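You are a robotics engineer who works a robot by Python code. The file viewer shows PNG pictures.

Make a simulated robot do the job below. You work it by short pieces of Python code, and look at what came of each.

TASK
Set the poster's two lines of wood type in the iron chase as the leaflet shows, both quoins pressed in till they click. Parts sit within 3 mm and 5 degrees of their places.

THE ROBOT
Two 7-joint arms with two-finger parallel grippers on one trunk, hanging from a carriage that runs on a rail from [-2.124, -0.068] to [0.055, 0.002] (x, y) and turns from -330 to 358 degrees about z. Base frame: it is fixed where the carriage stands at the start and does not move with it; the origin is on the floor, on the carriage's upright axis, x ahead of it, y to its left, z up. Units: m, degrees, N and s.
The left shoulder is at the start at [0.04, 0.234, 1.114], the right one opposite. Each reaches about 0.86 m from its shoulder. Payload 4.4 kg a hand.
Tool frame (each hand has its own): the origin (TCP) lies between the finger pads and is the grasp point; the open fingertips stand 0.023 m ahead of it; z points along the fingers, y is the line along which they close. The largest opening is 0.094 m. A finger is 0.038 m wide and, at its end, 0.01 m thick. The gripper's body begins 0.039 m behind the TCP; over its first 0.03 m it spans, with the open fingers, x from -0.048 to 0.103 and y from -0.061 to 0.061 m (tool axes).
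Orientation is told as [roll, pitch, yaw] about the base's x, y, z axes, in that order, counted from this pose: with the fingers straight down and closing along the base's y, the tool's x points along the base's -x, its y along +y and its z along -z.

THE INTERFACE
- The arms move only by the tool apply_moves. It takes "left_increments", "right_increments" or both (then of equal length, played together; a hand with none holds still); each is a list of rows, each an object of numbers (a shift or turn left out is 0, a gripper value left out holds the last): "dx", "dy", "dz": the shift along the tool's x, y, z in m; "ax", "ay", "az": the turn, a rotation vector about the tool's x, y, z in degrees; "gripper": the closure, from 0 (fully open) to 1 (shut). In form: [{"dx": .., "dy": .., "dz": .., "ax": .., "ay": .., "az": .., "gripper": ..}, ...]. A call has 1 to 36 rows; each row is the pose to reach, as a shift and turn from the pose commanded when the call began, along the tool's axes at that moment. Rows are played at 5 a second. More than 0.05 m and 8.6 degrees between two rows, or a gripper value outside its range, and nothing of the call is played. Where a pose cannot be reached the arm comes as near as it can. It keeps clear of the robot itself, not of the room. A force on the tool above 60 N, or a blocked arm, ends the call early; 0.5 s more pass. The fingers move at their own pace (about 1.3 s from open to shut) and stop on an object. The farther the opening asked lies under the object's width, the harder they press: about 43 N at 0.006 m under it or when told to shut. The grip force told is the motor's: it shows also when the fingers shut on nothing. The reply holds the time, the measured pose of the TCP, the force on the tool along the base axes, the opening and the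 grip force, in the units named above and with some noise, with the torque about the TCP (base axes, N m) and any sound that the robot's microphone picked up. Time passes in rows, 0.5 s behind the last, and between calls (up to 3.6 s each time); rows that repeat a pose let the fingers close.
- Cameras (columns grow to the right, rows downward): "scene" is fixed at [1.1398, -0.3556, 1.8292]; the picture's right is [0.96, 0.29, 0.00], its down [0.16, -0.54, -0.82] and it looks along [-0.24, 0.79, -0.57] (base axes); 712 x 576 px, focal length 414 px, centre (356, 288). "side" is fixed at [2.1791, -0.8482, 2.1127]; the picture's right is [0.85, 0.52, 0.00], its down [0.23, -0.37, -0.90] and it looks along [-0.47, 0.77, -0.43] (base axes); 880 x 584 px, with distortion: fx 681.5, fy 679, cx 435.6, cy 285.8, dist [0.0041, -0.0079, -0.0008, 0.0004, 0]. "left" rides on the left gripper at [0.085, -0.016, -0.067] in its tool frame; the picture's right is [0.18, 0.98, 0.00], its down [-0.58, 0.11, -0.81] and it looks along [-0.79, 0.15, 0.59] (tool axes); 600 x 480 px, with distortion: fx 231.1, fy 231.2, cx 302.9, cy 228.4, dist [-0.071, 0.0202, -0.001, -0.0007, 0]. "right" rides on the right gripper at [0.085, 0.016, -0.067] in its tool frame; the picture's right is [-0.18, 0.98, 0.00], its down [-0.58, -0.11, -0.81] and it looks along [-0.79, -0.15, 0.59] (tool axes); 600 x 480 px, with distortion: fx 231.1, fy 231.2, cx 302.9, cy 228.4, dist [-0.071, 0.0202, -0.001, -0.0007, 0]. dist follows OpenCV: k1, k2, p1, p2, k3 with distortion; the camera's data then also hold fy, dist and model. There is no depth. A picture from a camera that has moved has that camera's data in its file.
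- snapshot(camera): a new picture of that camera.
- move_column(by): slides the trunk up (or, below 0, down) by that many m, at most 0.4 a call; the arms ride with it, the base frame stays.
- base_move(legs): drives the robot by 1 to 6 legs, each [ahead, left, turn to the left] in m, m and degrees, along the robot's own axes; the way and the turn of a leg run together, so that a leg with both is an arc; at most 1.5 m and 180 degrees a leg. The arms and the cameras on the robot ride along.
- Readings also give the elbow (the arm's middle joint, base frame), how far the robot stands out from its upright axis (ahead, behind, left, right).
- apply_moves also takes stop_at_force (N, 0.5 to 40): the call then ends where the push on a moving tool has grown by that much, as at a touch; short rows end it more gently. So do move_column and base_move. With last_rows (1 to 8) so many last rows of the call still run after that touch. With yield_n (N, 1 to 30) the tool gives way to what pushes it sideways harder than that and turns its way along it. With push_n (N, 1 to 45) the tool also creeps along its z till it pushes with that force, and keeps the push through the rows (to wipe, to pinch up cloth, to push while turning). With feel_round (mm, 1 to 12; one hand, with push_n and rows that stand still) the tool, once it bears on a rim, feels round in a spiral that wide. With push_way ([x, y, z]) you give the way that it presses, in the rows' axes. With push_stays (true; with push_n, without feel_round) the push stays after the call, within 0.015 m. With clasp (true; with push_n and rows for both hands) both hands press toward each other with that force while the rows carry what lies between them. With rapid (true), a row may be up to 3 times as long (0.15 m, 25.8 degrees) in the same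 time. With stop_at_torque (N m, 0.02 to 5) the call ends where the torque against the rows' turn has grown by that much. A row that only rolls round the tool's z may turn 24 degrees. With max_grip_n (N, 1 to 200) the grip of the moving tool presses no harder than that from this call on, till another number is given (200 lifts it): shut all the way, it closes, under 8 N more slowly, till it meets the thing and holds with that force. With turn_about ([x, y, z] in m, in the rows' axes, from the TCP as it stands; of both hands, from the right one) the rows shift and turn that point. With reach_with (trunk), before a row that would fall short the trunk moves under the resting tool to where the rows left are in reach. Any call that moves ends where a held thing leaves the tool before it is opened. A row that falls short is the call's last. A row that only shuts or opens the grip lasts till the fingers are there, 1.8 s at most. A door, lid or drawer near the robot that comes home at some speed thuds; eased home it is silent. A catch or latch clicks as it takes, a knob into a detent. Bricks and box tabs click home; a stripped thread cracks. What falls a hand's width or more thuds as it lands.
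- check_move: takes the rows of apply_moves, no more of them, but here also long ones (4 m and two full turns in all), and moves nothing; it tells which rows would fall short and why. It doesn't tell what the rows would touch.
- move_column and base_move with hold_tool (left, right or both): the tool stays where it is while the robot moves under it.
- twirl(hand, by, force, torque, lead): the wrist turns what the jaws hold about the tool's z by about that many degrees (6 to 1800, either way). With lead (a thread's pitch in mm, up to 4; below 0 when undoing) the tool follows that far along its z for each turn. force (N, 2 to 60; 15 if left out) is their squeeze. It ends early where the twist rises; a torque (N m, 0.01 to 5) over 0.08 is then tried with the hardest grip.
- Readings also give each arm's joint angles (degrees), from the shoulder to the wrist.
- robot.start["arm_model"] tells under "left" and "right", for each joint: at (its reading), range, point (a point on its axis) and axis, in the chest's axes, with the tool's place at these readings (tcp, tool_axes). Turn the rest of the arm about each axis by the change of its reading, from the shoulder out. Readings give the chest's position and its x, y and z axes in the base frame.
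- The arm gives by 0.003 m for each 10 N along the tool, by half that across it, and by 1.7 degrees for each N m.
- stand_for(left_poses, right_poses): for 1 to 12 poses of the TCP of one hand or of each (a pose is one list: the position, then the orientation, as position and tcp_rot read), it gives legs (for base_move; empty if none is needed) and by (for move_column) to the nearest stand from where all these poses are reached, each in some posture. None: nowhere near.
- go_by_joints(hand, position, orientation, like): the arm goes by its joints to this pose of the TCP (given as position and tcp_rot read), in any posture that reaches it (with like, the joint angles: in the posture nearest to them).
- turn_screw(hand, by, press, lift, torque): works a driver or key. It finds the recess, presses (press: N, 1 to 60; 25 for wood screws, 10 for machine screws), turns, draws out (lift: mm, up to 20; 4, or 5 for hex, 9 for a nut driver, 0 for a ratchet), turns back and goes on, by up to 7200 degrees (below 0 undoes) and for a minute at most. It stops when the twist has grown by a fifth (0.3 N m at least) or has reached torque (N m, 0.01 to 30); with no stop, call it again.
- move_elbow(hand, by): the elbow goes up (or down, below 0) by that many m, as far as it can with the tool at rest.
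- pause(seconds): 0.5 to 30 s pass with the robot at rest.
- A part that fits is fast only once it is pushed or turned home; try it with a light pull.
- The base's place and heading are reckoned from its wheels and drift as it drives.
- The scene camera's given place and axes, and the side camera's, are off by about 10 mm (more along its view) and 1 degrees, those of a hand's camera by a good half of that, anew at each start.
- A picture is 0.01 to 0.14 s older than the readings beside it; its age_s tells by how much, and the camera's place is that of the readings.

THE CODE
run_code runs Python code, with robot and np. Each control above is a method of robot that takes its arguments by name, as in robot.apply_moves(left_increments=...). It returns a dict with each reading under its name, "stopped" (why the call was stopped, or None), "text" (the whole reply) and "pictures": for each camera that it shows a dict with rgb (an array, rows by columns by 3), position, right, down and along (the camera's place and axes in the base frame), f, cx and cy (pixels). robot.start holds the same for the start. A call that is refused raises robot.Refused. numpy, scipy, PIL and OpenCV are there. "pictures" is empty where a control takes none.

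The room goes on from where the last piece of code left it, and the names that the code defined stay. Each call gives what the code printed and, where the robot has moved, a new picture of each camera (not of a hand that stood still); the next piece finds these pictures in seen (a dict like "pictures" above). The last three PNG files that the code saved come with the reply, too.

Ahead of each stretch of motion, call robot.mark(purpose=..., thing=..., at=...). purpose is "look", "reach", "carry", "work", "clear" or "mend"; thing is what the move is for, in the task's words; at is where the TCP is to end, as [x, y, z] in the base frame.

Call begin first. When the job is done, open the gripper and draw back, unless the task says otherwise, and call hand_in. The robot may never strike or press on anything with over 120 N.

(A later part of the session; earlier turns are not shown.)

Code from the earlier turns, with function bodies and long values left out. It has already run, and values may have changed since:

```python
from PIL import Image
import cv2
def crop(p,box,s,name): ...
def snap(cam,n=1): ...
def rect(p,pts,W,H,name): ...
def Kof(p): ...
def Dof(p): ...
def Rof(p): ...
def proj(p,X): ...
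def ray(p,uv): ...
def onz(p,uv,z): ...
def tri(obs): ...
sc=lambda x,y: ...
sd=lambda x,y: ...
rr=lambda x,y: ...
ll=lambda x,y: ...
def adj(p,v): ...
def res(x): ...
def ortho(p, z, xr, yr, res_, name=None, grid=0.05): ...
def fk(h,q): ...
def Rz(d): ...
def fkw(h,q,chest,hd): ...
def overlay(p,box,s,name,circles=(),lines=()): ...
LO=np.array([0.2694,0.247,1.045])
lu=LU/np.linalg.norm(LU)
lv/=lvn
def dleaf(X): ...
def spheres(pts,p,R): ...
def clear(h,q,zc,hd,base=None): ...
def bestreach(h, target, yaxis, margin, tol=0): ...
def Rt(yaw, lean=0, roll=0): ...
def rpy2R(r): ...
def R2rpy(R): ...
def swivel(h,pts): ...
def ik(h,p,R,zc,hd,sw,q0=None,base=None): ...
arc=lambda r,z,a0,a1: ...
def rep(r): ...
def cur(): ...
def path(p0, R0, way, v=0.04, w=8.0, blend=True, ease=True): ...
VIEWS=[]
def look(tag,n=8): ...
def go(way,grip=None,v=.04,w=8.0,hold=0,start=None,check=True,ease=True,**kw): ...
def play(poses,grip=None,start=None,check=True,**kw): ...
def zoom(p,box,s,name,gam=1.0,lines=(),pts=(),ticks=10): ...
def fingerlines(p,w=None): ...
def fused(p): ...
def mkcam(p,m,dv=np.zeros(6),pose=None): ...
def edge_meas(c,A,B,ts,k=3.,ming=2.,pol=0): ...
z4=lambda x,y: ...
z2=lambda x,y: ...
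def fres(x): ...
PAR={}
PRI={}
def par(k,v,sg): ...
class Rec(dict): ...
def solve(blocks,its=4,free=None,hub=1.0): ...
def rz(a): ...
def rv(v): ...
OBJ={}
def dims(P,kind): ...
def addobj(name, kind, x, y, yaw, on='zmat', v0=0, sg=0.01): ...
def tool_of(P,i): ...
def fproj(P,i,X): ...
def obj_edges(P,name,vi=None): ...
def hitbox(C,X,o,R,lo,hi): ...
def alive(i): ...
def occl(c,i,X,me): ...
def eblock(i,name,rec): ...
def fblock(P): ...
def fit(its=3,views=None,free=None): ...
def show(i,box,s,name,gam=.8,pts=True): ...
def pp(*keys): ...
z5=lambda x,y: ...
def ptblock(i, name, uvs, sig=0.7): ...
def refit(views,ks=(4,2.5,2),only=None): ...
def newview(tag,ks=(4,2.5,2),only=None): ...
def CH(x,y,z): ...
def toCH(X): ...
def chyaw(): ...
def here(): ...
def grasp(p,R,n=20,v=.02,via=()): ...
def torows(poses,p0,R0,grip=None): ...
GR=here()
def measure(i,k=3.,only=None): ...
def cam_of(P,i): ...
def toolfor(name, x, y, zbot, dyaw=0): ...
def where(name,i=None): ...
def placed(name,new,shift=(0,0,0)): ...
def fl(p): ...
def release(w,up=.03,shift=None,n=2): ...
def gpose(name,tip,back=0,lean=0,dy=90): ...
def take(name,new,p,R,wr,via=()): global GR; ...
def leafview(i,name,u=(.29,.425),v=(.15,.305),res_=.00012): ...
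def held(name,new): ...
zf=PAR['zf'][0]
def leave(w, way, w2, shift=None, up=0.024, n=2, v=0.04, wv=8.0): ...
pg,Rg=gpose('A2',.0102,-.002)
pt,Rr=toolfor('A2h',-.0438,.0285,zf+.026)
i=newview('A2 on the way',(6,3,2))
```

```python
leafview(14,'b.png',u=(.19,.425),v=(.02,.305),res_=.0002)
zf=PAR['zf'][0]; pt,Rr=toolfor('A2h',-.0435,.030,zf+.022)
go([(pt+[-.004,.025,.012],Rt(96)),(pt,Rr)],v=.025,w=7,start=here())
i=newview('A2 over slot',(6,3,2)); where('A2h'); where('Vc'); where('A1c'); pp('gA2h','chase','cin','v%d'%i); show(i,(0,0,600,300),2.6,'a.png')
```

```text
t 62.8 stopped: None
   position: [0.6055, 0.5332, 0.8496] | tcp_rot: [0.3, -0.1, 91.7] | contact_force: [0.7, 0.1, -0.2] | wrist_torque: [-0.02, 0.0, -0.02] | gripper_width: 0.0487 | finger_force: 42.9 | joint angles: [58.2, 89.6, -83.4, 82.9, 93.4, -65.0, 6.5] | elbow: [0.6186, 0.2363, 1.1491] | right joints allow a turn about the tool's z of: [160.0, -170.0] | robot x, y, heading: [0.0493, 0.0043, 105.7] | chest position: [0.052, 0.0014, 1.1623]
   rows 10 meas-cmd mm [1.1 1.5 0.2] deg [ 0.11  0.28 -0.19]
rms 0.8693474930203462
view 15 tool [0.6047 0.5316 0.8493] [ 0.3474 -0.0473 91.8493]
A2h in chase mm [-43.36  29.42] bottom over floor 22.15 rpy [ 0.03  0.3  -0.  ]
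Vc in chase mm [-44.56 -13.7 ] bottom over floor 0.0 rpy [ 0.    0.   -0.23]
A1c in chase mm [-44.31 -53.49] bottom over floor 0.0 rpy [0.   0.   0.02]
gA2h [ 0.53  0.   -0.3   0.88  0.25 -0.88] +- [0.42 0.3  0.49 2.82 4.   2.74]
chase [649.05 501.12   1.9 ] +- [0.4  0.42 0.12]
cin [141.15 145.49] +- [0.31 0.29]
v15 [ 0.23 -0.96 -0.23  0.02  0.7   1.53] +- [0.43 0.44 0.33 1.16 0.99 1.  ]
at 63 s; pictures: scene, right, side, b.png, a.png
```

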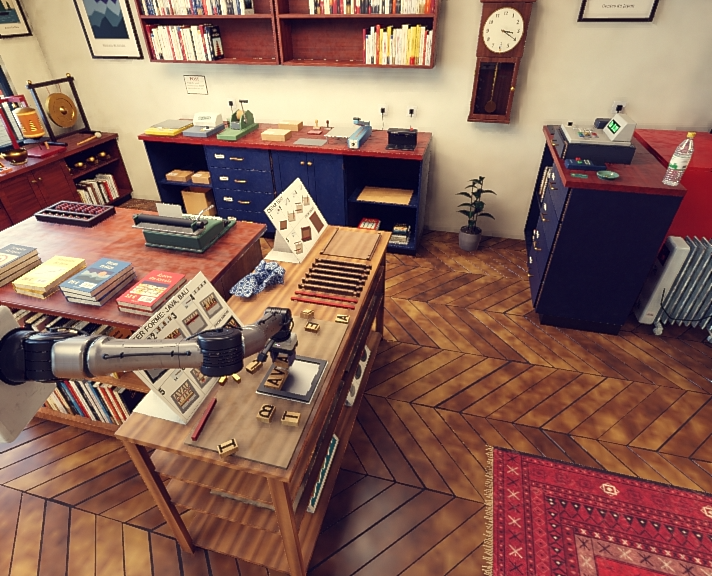

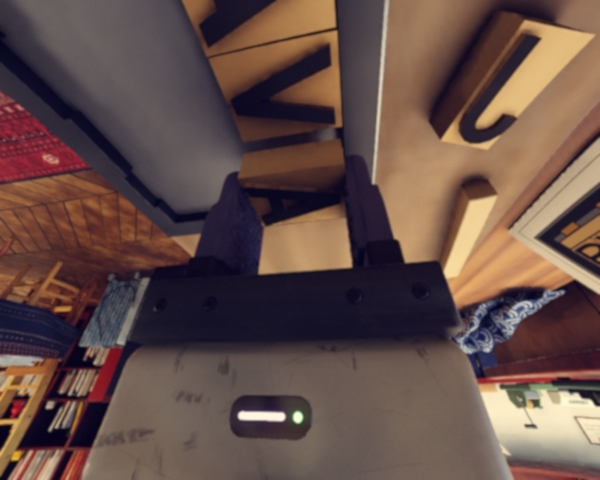

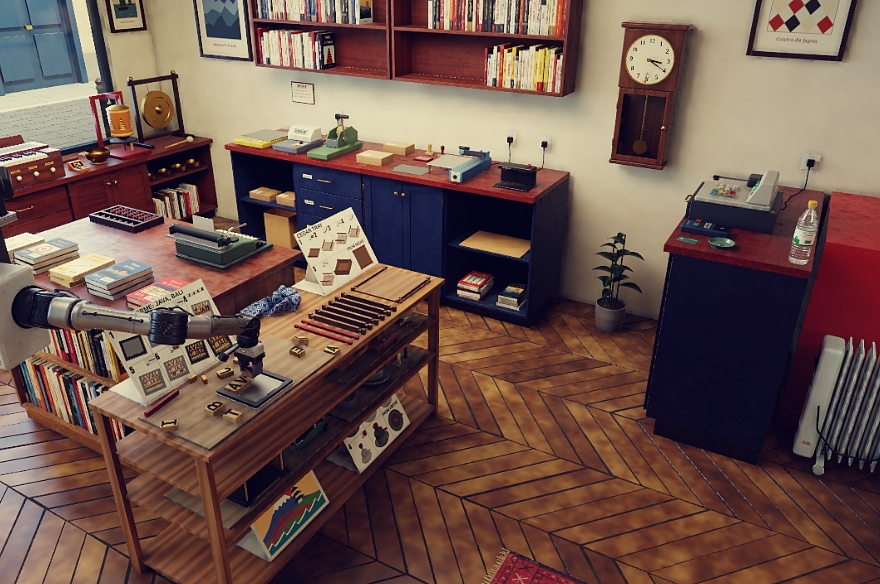

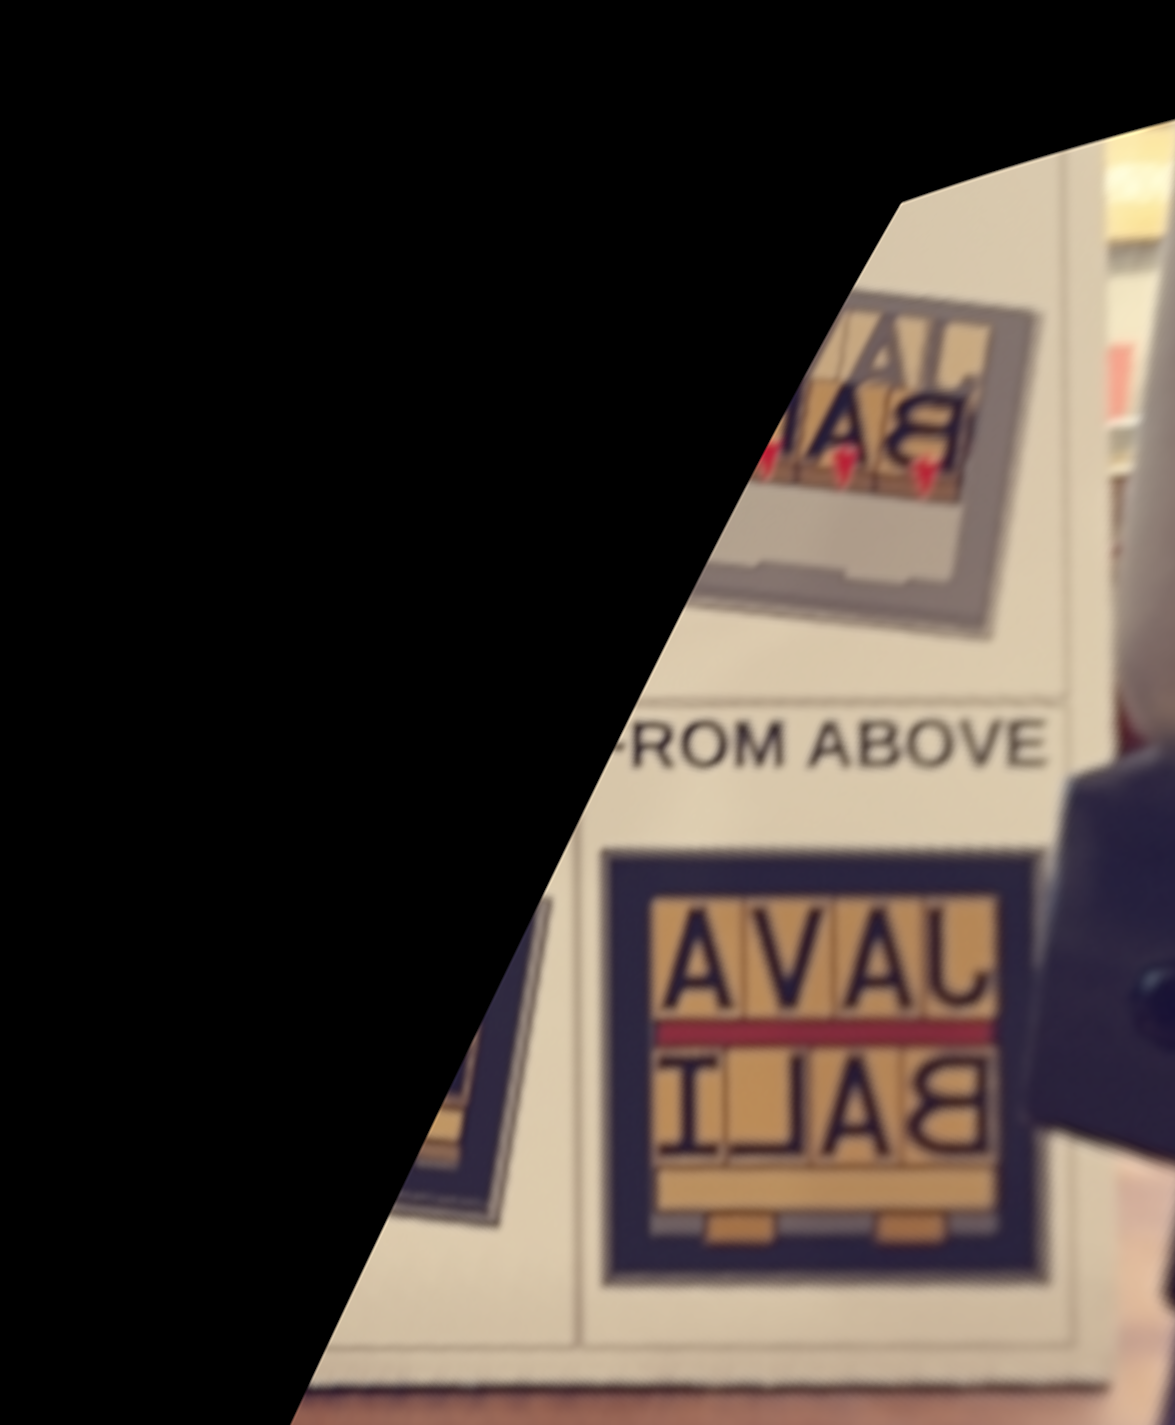

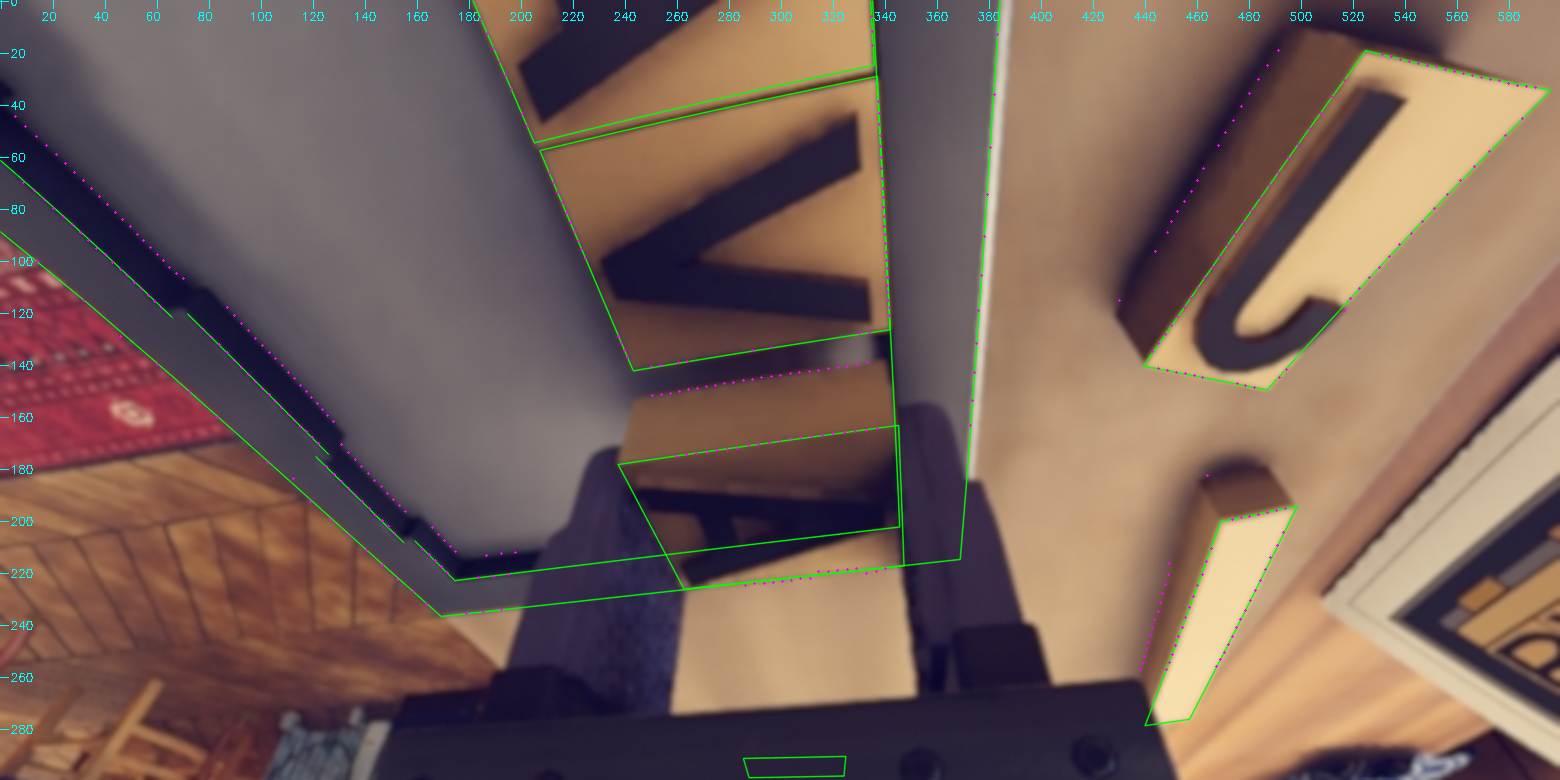

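```python
def moved(name,new,sg=.002):
    o=PAR['o'+name]; i=len(VIEWS); OBJ[name]['v1']=i-1; addobj(new,OBJ[name]['kind'],o[0],o[1],np.degrees(o[2]),on='zf',v0=i,sg=sg); PRI['o'+new][1][2]=.02
zf=PAR['zf'][0]; st=here()
poses=path(*st,[toolfor('A2h',-.0440,.0275,zf+.010),toolfor('A2h',-.0445,.0265,zf+.001)],v=.005,ease=False)+[toolfor('A2h',-.0447,y,zf+.0002) for y in (.0245,.0235,.0227,.022,.0214)]
play(poses,None,st,stop_at_force=3)
moved('Vc','Vc2'); moved('A1c','A1c2')
i=newview('A2 down',(5,3,2)); where('A2h'); where('Vc2'); where('A1c2'); pp('chase','oJ'); show(i,(0,0,600,300),2.6,'a.png'); zoom(VIEWS[i],(170,20,420,240),5,'b.png',.7)
```

```text
t 65.0 stopped: stopped in row 9 (right hand): the force on the tool changed by as much as was asked; the commanded pose now lies on the row's line, as far along as the tool got
   position: [0.6041, 0.5272, 0.8277] | tcp_rot: [0.0, 0.0, 91.8] | contact_force: [-0.3, -0.9, 2.7] | wrist_torque: [-0.09, 0.11, 0.01] | gripper_width: 0.0487 | finger_force: 43.3 | joint angles: [56.1, 88.8, -84.6, 82.6, 93.2, -61.7, 7.0] | elbow: [0.6165, 0.2388, 1.141] | right joints allow a turn about the tool's z of: [160.0, -180.0] | robot x, y, heading: [0.0493, 0.0043, 105.7] | chest position: [0.052, 0.0016, 1.1624] | stopped in row 9 (right hand): the force on the tool changed by as much as was asked; the commanded pose now lies on the row's line, as far along as the tool got
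rms 0.8645765804387922
view 16 tool [0.6036 0.5267 0.8279] [ 0.0283 -0.0363 91.9259]
A2h in chase mm [-44.69  24.34] bottom over floor 1.14 rpy [ 0.09 -0.03  0.09]
Vc2 in chase mm [-44.58 -13.75] bottom over floor 0.0 rpy [ 0.    0.   -0.01]
A1c2 in chase mm [-44.27 -53.54] bottom over floor 0.0 rpy [0.   0.   0.14]
chase [649.15 501.16   1.88] +- [0.37 0.41 0.12]
oJ [505.03 501.39  72.45] +- [0.37 0.39 0.18]
at 65 s; pictures: scene, right, side, a.png, b.png
```

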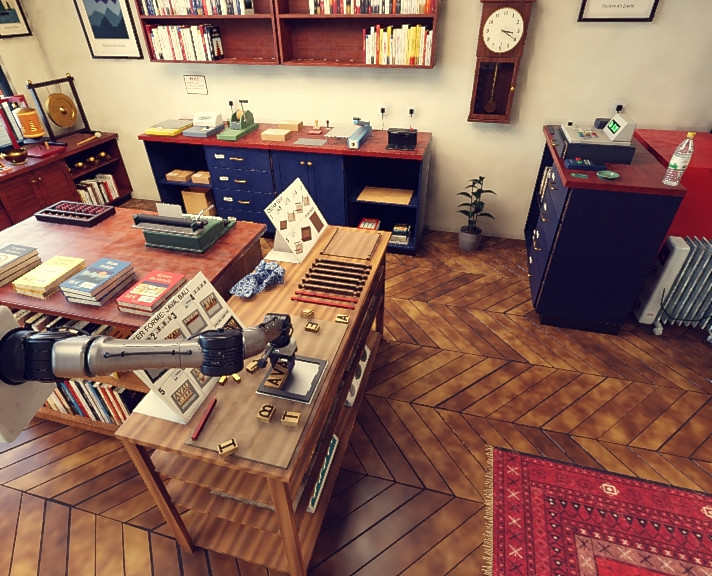

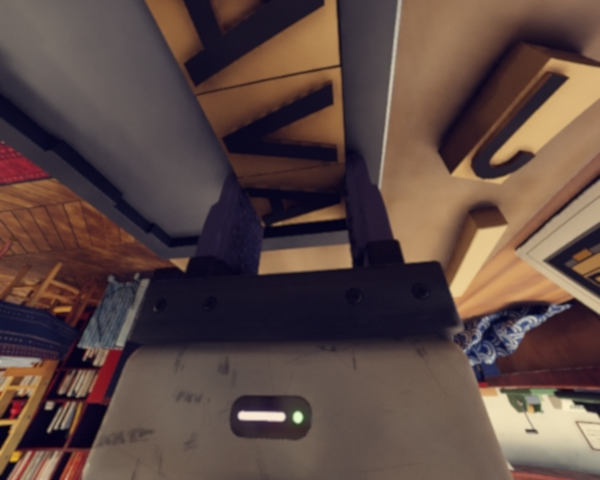

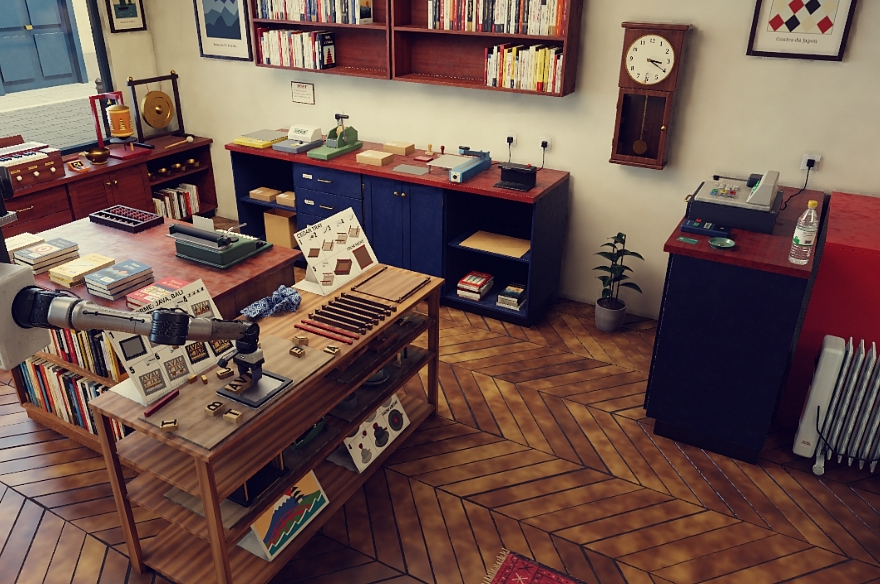

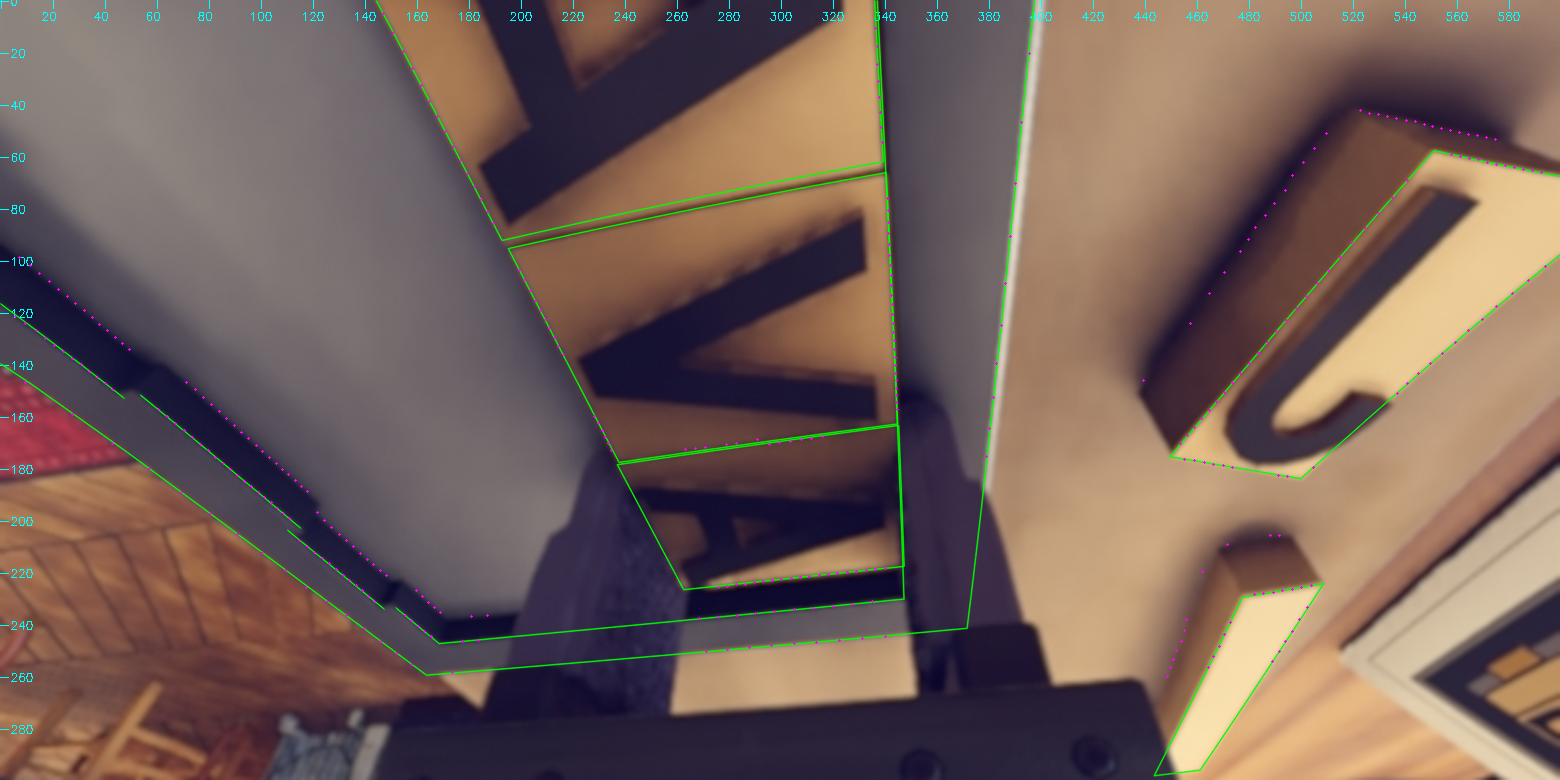

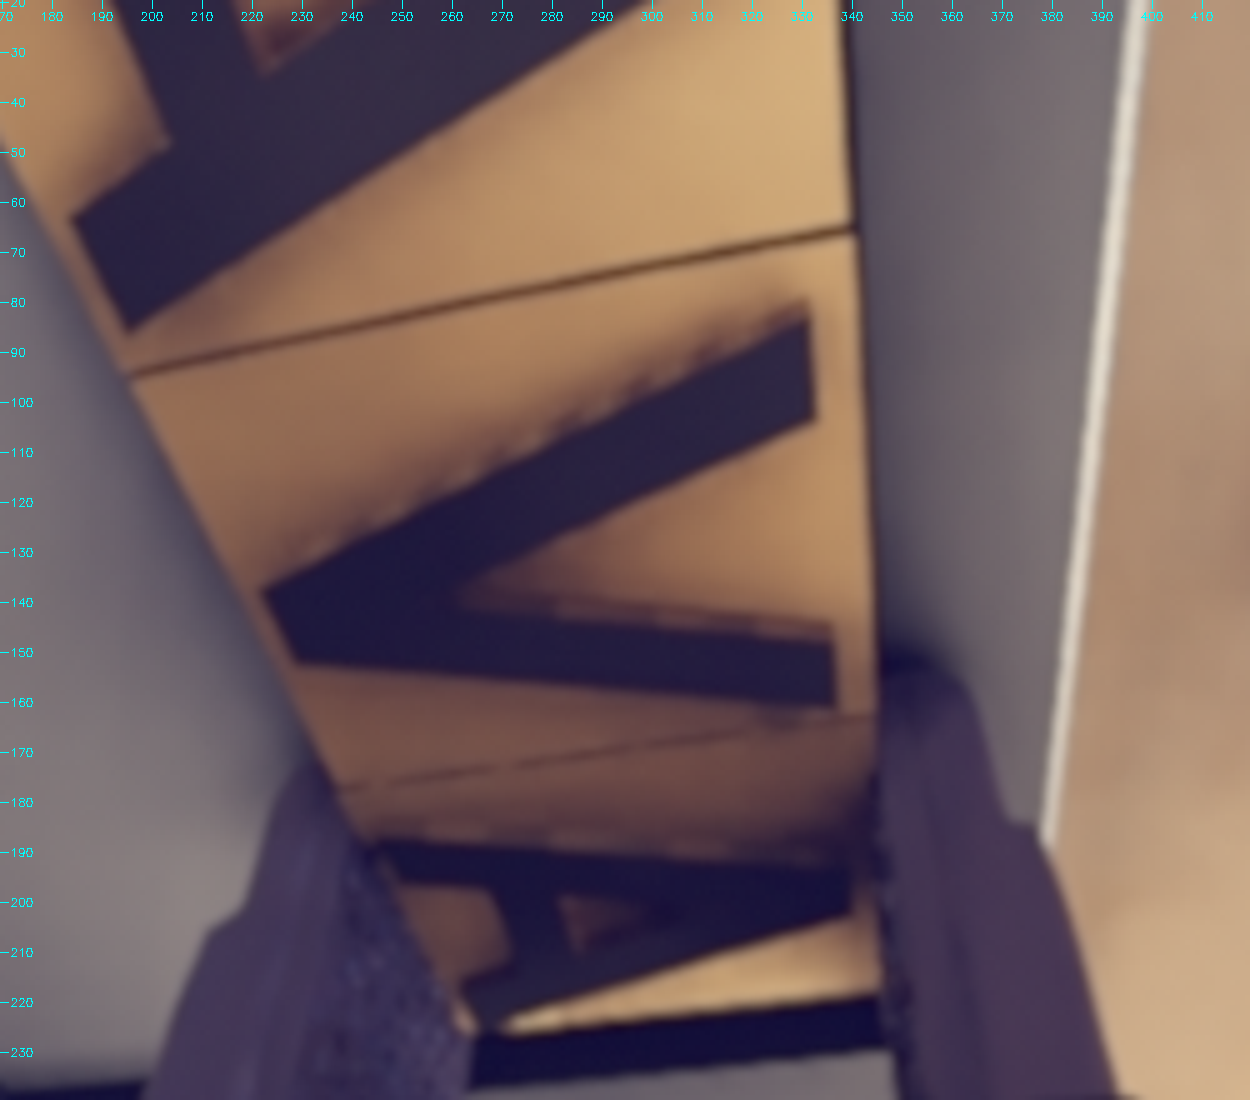

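```python
st=here(); p,R=st; ey=Rz(chyaw())@[0,1,0]; ex=Rz(chyaw())@[1,0,0]; ez=np.array([0,0,1.])
play([(p+ez*.0013-ey*d,R) for d in (.0003,.001,.0016,.0022,.0028)],None,st,stop_at_force=4)
moved('Vc2','Vc3'); moved('A1c2','A1c3')
i=newview('A2 closed',(5,3,2)); where('A2h'); where('Vc3'); where('A1c3'); pp('chase','oJ'); zoom(VIEWS[i],(170,20,420,240),5,'b.png',.7)
```

```text
t 66.3 stopped: None
   position: [0.603, 0.5249, 0.8297] | tcp_rot: [-0.2, -0.2, 91.8] | contact_force: [-0.6, 2.6, -1.0] | wrist_torque: [0.08, -0.02, 0.01] | gripper_width: 0.0487 | finger_force: 42.5 | joint angles: [55.9, 89.4, -84.6, 83.5, 92.9, -61.3, 7.5] | elbow: [0.6203, 0.2326, 1.1457] | right joints allow a turn about the tool's z of: [160.0, -180.0] | robot x, y, heading: [0.0493, 0.0043, 105.7] | chest position: [0.0519, 0.0017, 1.1623]
   rows 5 meas-cmd mm [-0.7  1.   0.5] deg [ 0.17 -0.22 -0.13]
rms 0.8715082196922603
view 17 tool [0.6031 0.5245 0.8291] [-0.1298 -0.3193 91.9007]
A2h in chase mm [-45.2   22.09] bottom over floor 2.27 rpy [ 0.4  -0.19  0.05]
Vc3 in chase mm [-44.44 -13.77] bottom over floor 0.0 rpy [0.   0.   0.26]
A1c3 in chase mm [-44.16 -53.56] bottom over floor 0.0 rpy [0.   0.   0.09]
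chase [649.09 501.17   1.89] +- [0.35 0.4  0.11]
oJ [505.01 501.43  72.46] +- [0.35 0.38 0.16]
at 66 s; pictures: scene, side, b.png
```

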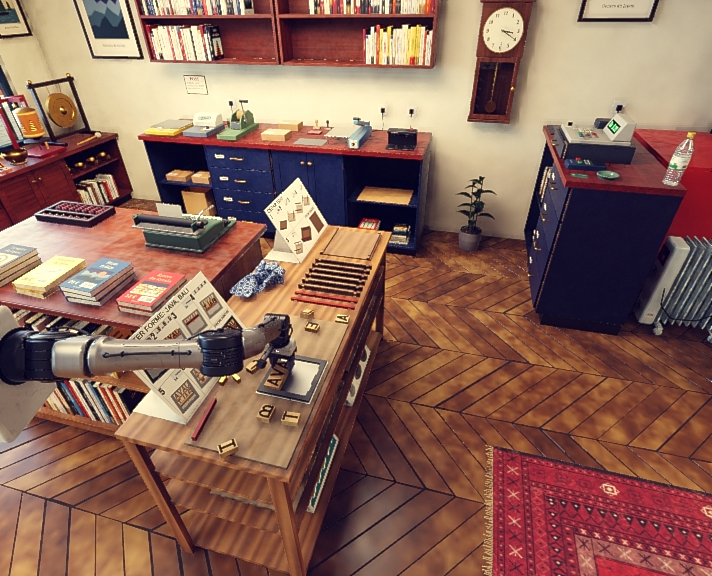

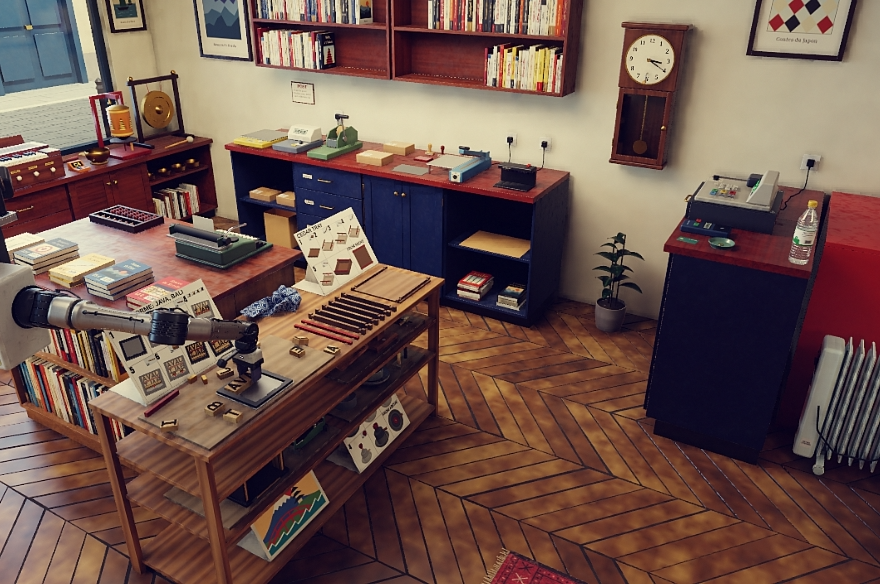

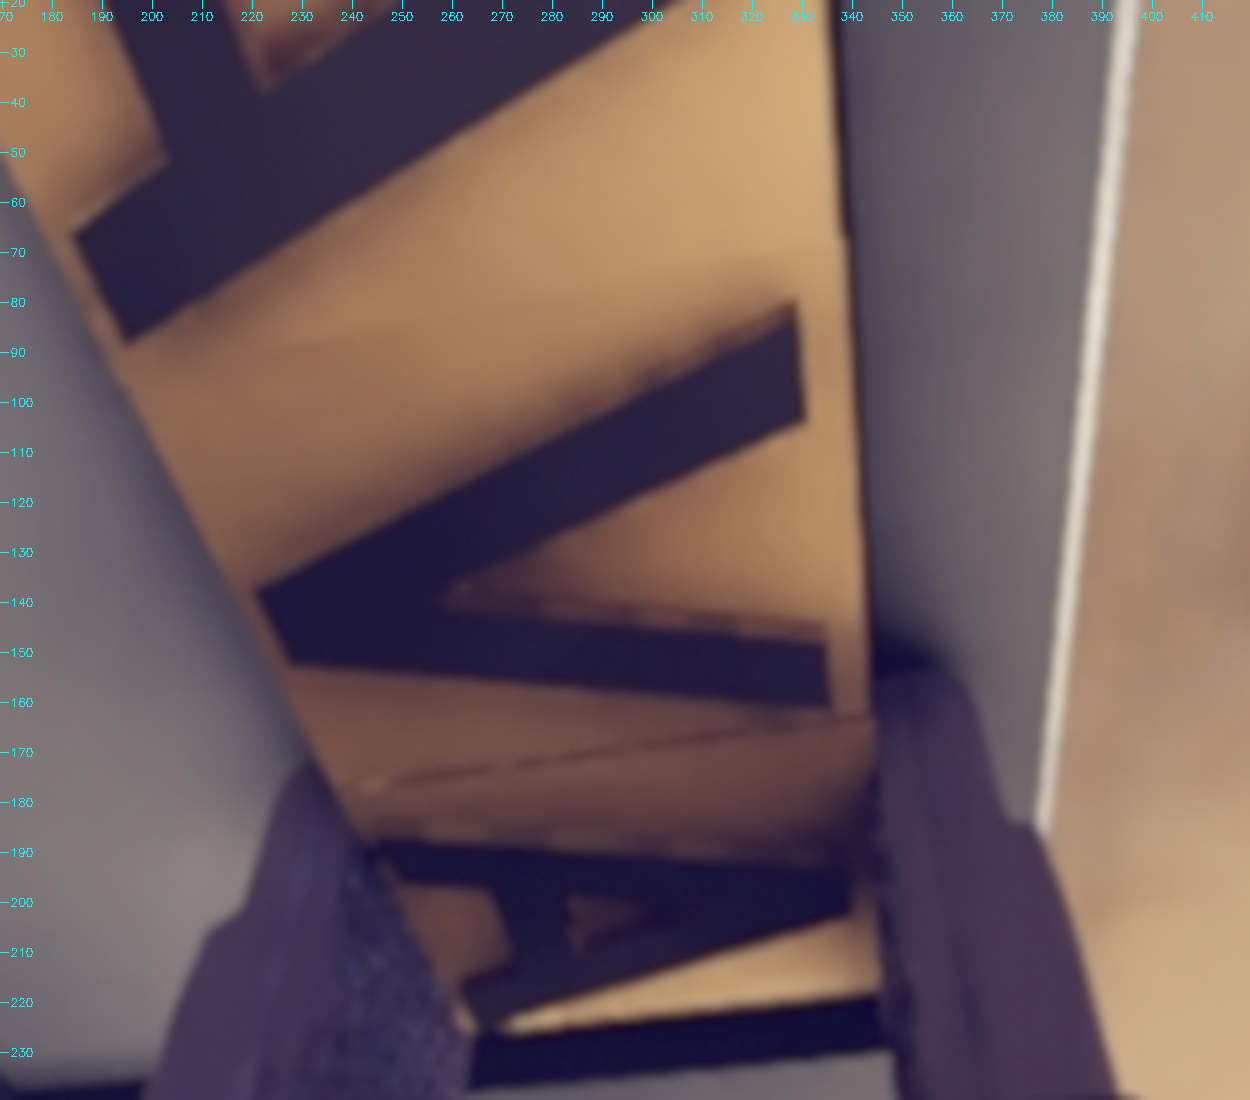

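```python
robot.mark(purpose='clear',thing='wood type A',at=fl(here()[0]+[0,0,.03]))
pg,Rg=gpose('J',.0112,-.005)
robot.mark(purpose='reach',thing='wood type J',at=fl(pg))
leave(.058,[(here()[0]+[-.012,0,.031],Rt(100)),(pg+[0,0,.026],Rg)],.061,shift=np.array([0,.0003,-.001])); placed('A2h','A2c',(0,.0005))
PAR['oVc3'][1]-=.0015; PRI['oVc3'][0][1]-=.0015
i=newview('J close',(8,4,2)); pp('oJ','wJ','oq1','oq2','dq','v%d'%i); show(i,(0,0,600,300),2.6,'a.png')
```

```text
t 70.2 stopped: None
   position: [0.5011, 0.5033, 0.8487] | tcp_rot: [0.2, 0.0, 162.4] | contact_force: [0.4, -0.1, -0.2] | wrist_torque: [0.02, 0.0, 0.01] | gripper_width: 0.0605 | finger_force: 0.0 | joint angles: [54.5, 90.3, -79.6, 102.8, 84.4, -65.8, -42.8] | elbow: [0.6183, 0.2304, 1.1509] | right joints allow a turn about the tool's z of: [210.0, -130.0] | robot x, y, heading: [0.0493, 0.0043, 105.7] | chest position: [0.052, 0.0014, 1.1623]
   rows 16 meas-cmd mm [ 0.9  0.4 -2.7] deg [-0.19  0.06 -0.06]
rms 0.8865583225730344
view 18 tool [0.5014 0.5022 0.8506] [  0.2196   0.1069 162.4379]
oJ [504.93 501.5   72.45] +- [0.34 0.36 0.16]
wJ [30.54] +- [0.09]
oq1 [438.61 415.46   2.61] +- [0.42 0.41 0.83]
oq2 [476.62 434.15  63.32] +- [0.34 0.36 0.27]
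dq [11.81 29.46 20.64] +- [0.07 0.12 0.12]
v18 [ 0.38 -0.76  1.06  0.24 -0.89  0.13] +- [0.41 0.39 0.32 1.53 1.77 1.1 ]
at 70 s; pictures: scene, right, side, a.png
```

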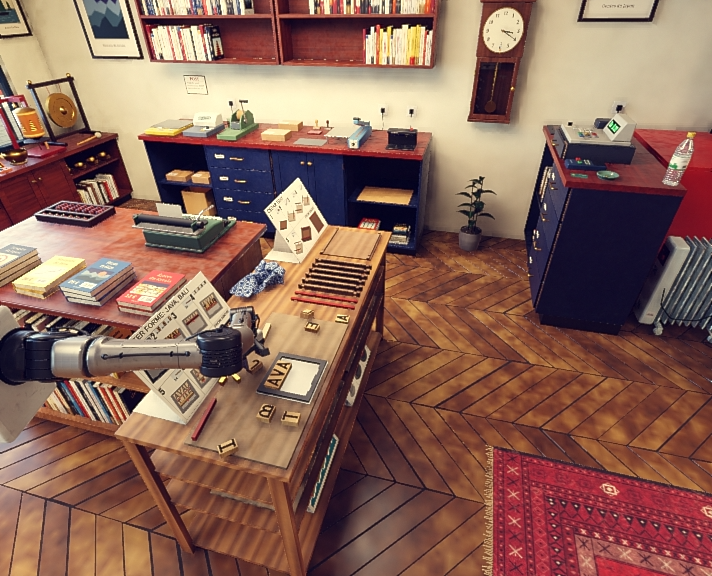

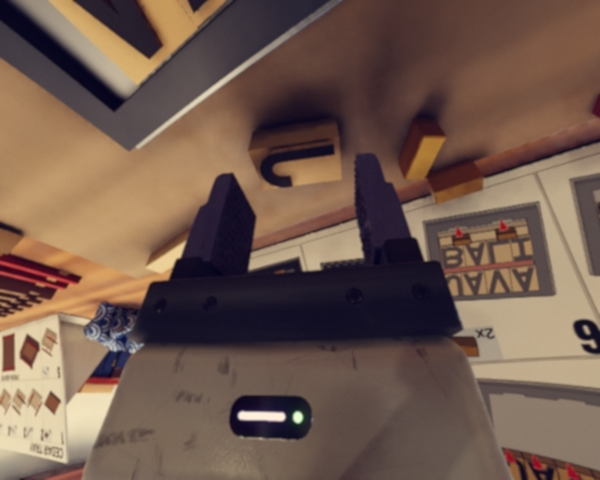

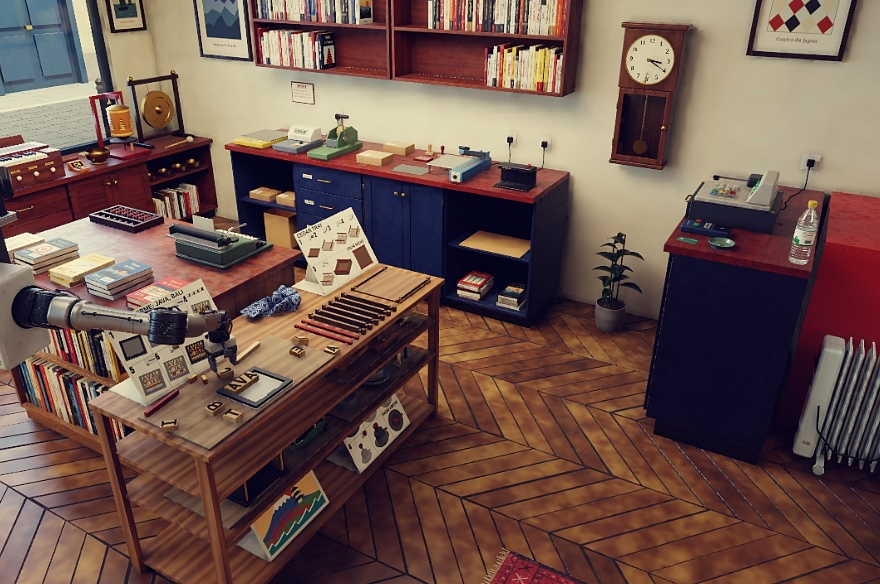

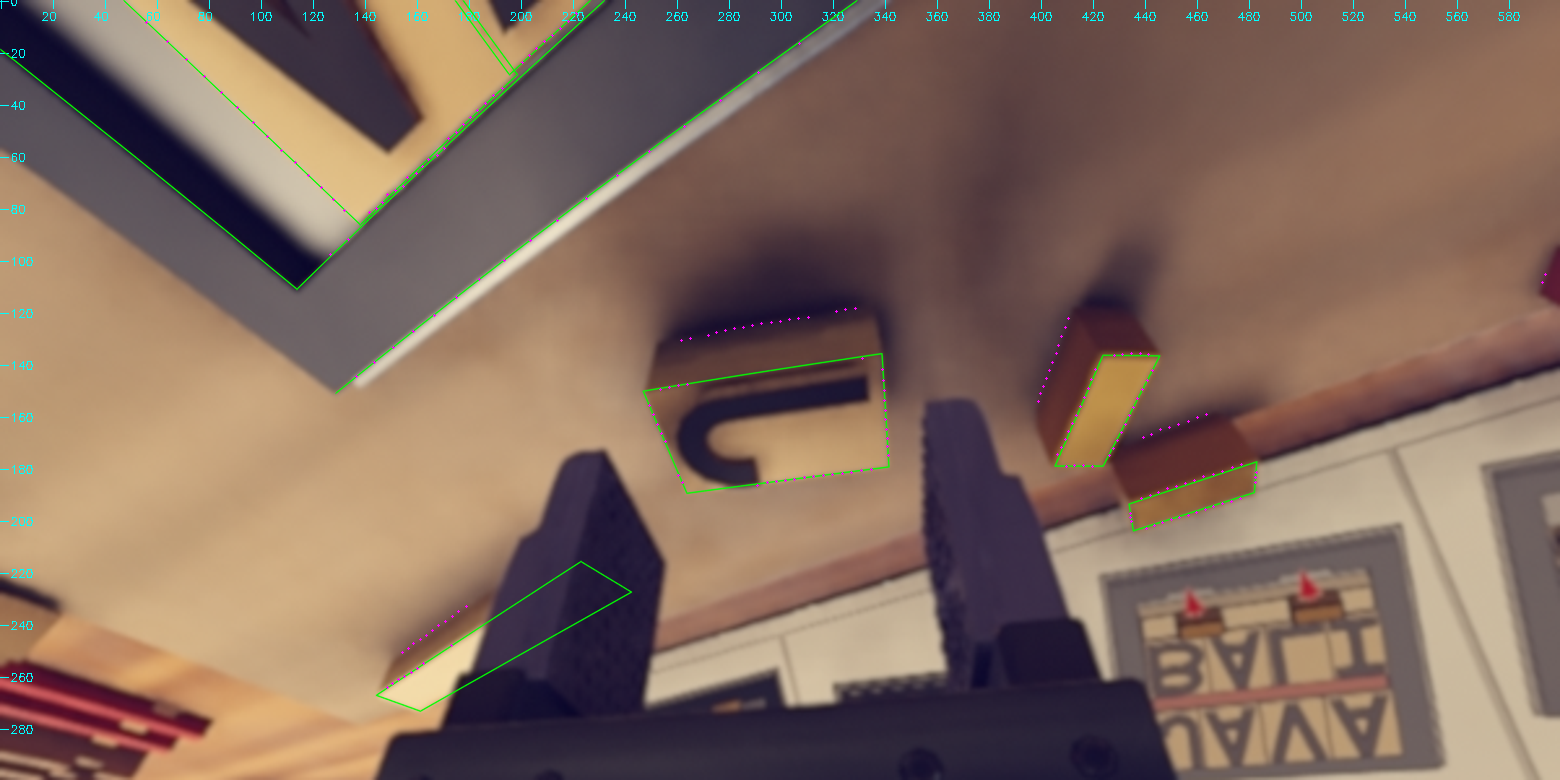

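```python
leafview(18,'b.png',u=(.06,.24),v=(.13,.305),res_=.00015)
where('A2c')
pg,Rg=gpose('J',.0112,-.005)
take('J','Jh',pg,Rg,(.046,.052))
zf=PAR['zf'][0]; pt,Rr=toolfor('Jh',-.0435,.060,zf+.027)
robot.mark(purpose='carry',thing='wood type J',at=fl(pt-[0,0,.027]))
go([(pg+[0.002,.001,.028],Rt(160)),(pt+[-.01,0,.006],Rt(96)),(pt,Rr)],v=.025,w=7.5)
i=newview('J over slot',(6,3,2)); where('Jh'); where('A2c'); pp('gJh','chase','cin','v%d'%i); show(i,(140,40,440,280),5,'a.png')
```

```text
A2c in chase mm [-44.9   22.49] bottom over floor 0.0 rpy [0.   0.   0.22]
t 72.5 stopped: None
   position: [0.4994, 0.504, 0.825] | tcp_rot: [0.2, -0.1, 162.3] | contact_force: [0.8, -0.2, -0.2] | mean force: [0.21, -0.09, 0.01] | wrist_torque: [0.03, -0.04, -0.01] | gripper_width: 0.0486 | finger_force: 43.7 | joint angles: [52.5, 88.4, -80.8, 101.0, 83.3, -62.7, -42.4] | elbow: [0.6165, 0.2408, 1.1417] | right joints allow a turn about the tool's z of: [210.0, -130.0] | robot x, y, heading: [0.0493, 0.0043, 105.7] | chest position: [0.0519, 0.0014, 1.1623]
   rows 5 meas-cmd mm [-0.8  1.  -0.4] deg [-0.16  0.16 -0.15]
t 75.3 stopped: None
   position: [0.603, 0.5649, 0.8557] | tcp_rot: [0.1, 0.3, 91.7] | contact_force: [0.4, -0.3, -0.9] | wrist_torque: [0.01, 0.0, 0.01] | gripper_width: 0.0486 | finger_force: 42.9 | joint angles: [53.6, 84.9, -74.3, 76.5, 92.1, -69.5, 4.7] | elbow: [0.6068, 0.2587, 1.1309] | right joints allow a turn about the tool's z of: [160.0, -170.0] | robot x, y, heading: [0.0493, 0.0043, 105.7] | chest position: [0.0519, 0.0014, 1.1623]
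   rows 12 meas-cmd mm [-0.4  0.1  0.3] deg [-0.3   0.09 -0.19]
rms 0.8807996369936402
view 19 tool [0.6025 0.5637 0.8548] [ 0.1574  0.3307 91.9589]
Jh in chase mm [-44.55  59.36] bottom over floor 25.73 rpy [-0.5   0.15  0.1 ]
A2c in chase mm [-44.87  22.16] bottom over floor 0.0 rpy [0.   0.   0.01]
gJh [-0.48 -0.    0.51  0.2   3.01 -0.11] +- [0.46 0.3  0.51 2.94 5.14 2.92]
chase [649.12 501.23   1.87] +- [0.33 0.38 0.11]
cin [141.17 145.49] +- [0.28 0.27]
v19 [-0.32 -0.63 -0.6   0.41  0.71  2.77] +- [0.37 0.39 0.29 1.32 0.93 0.89]
at 75 s; pictures: scene, right, side, b.png, a.png
```

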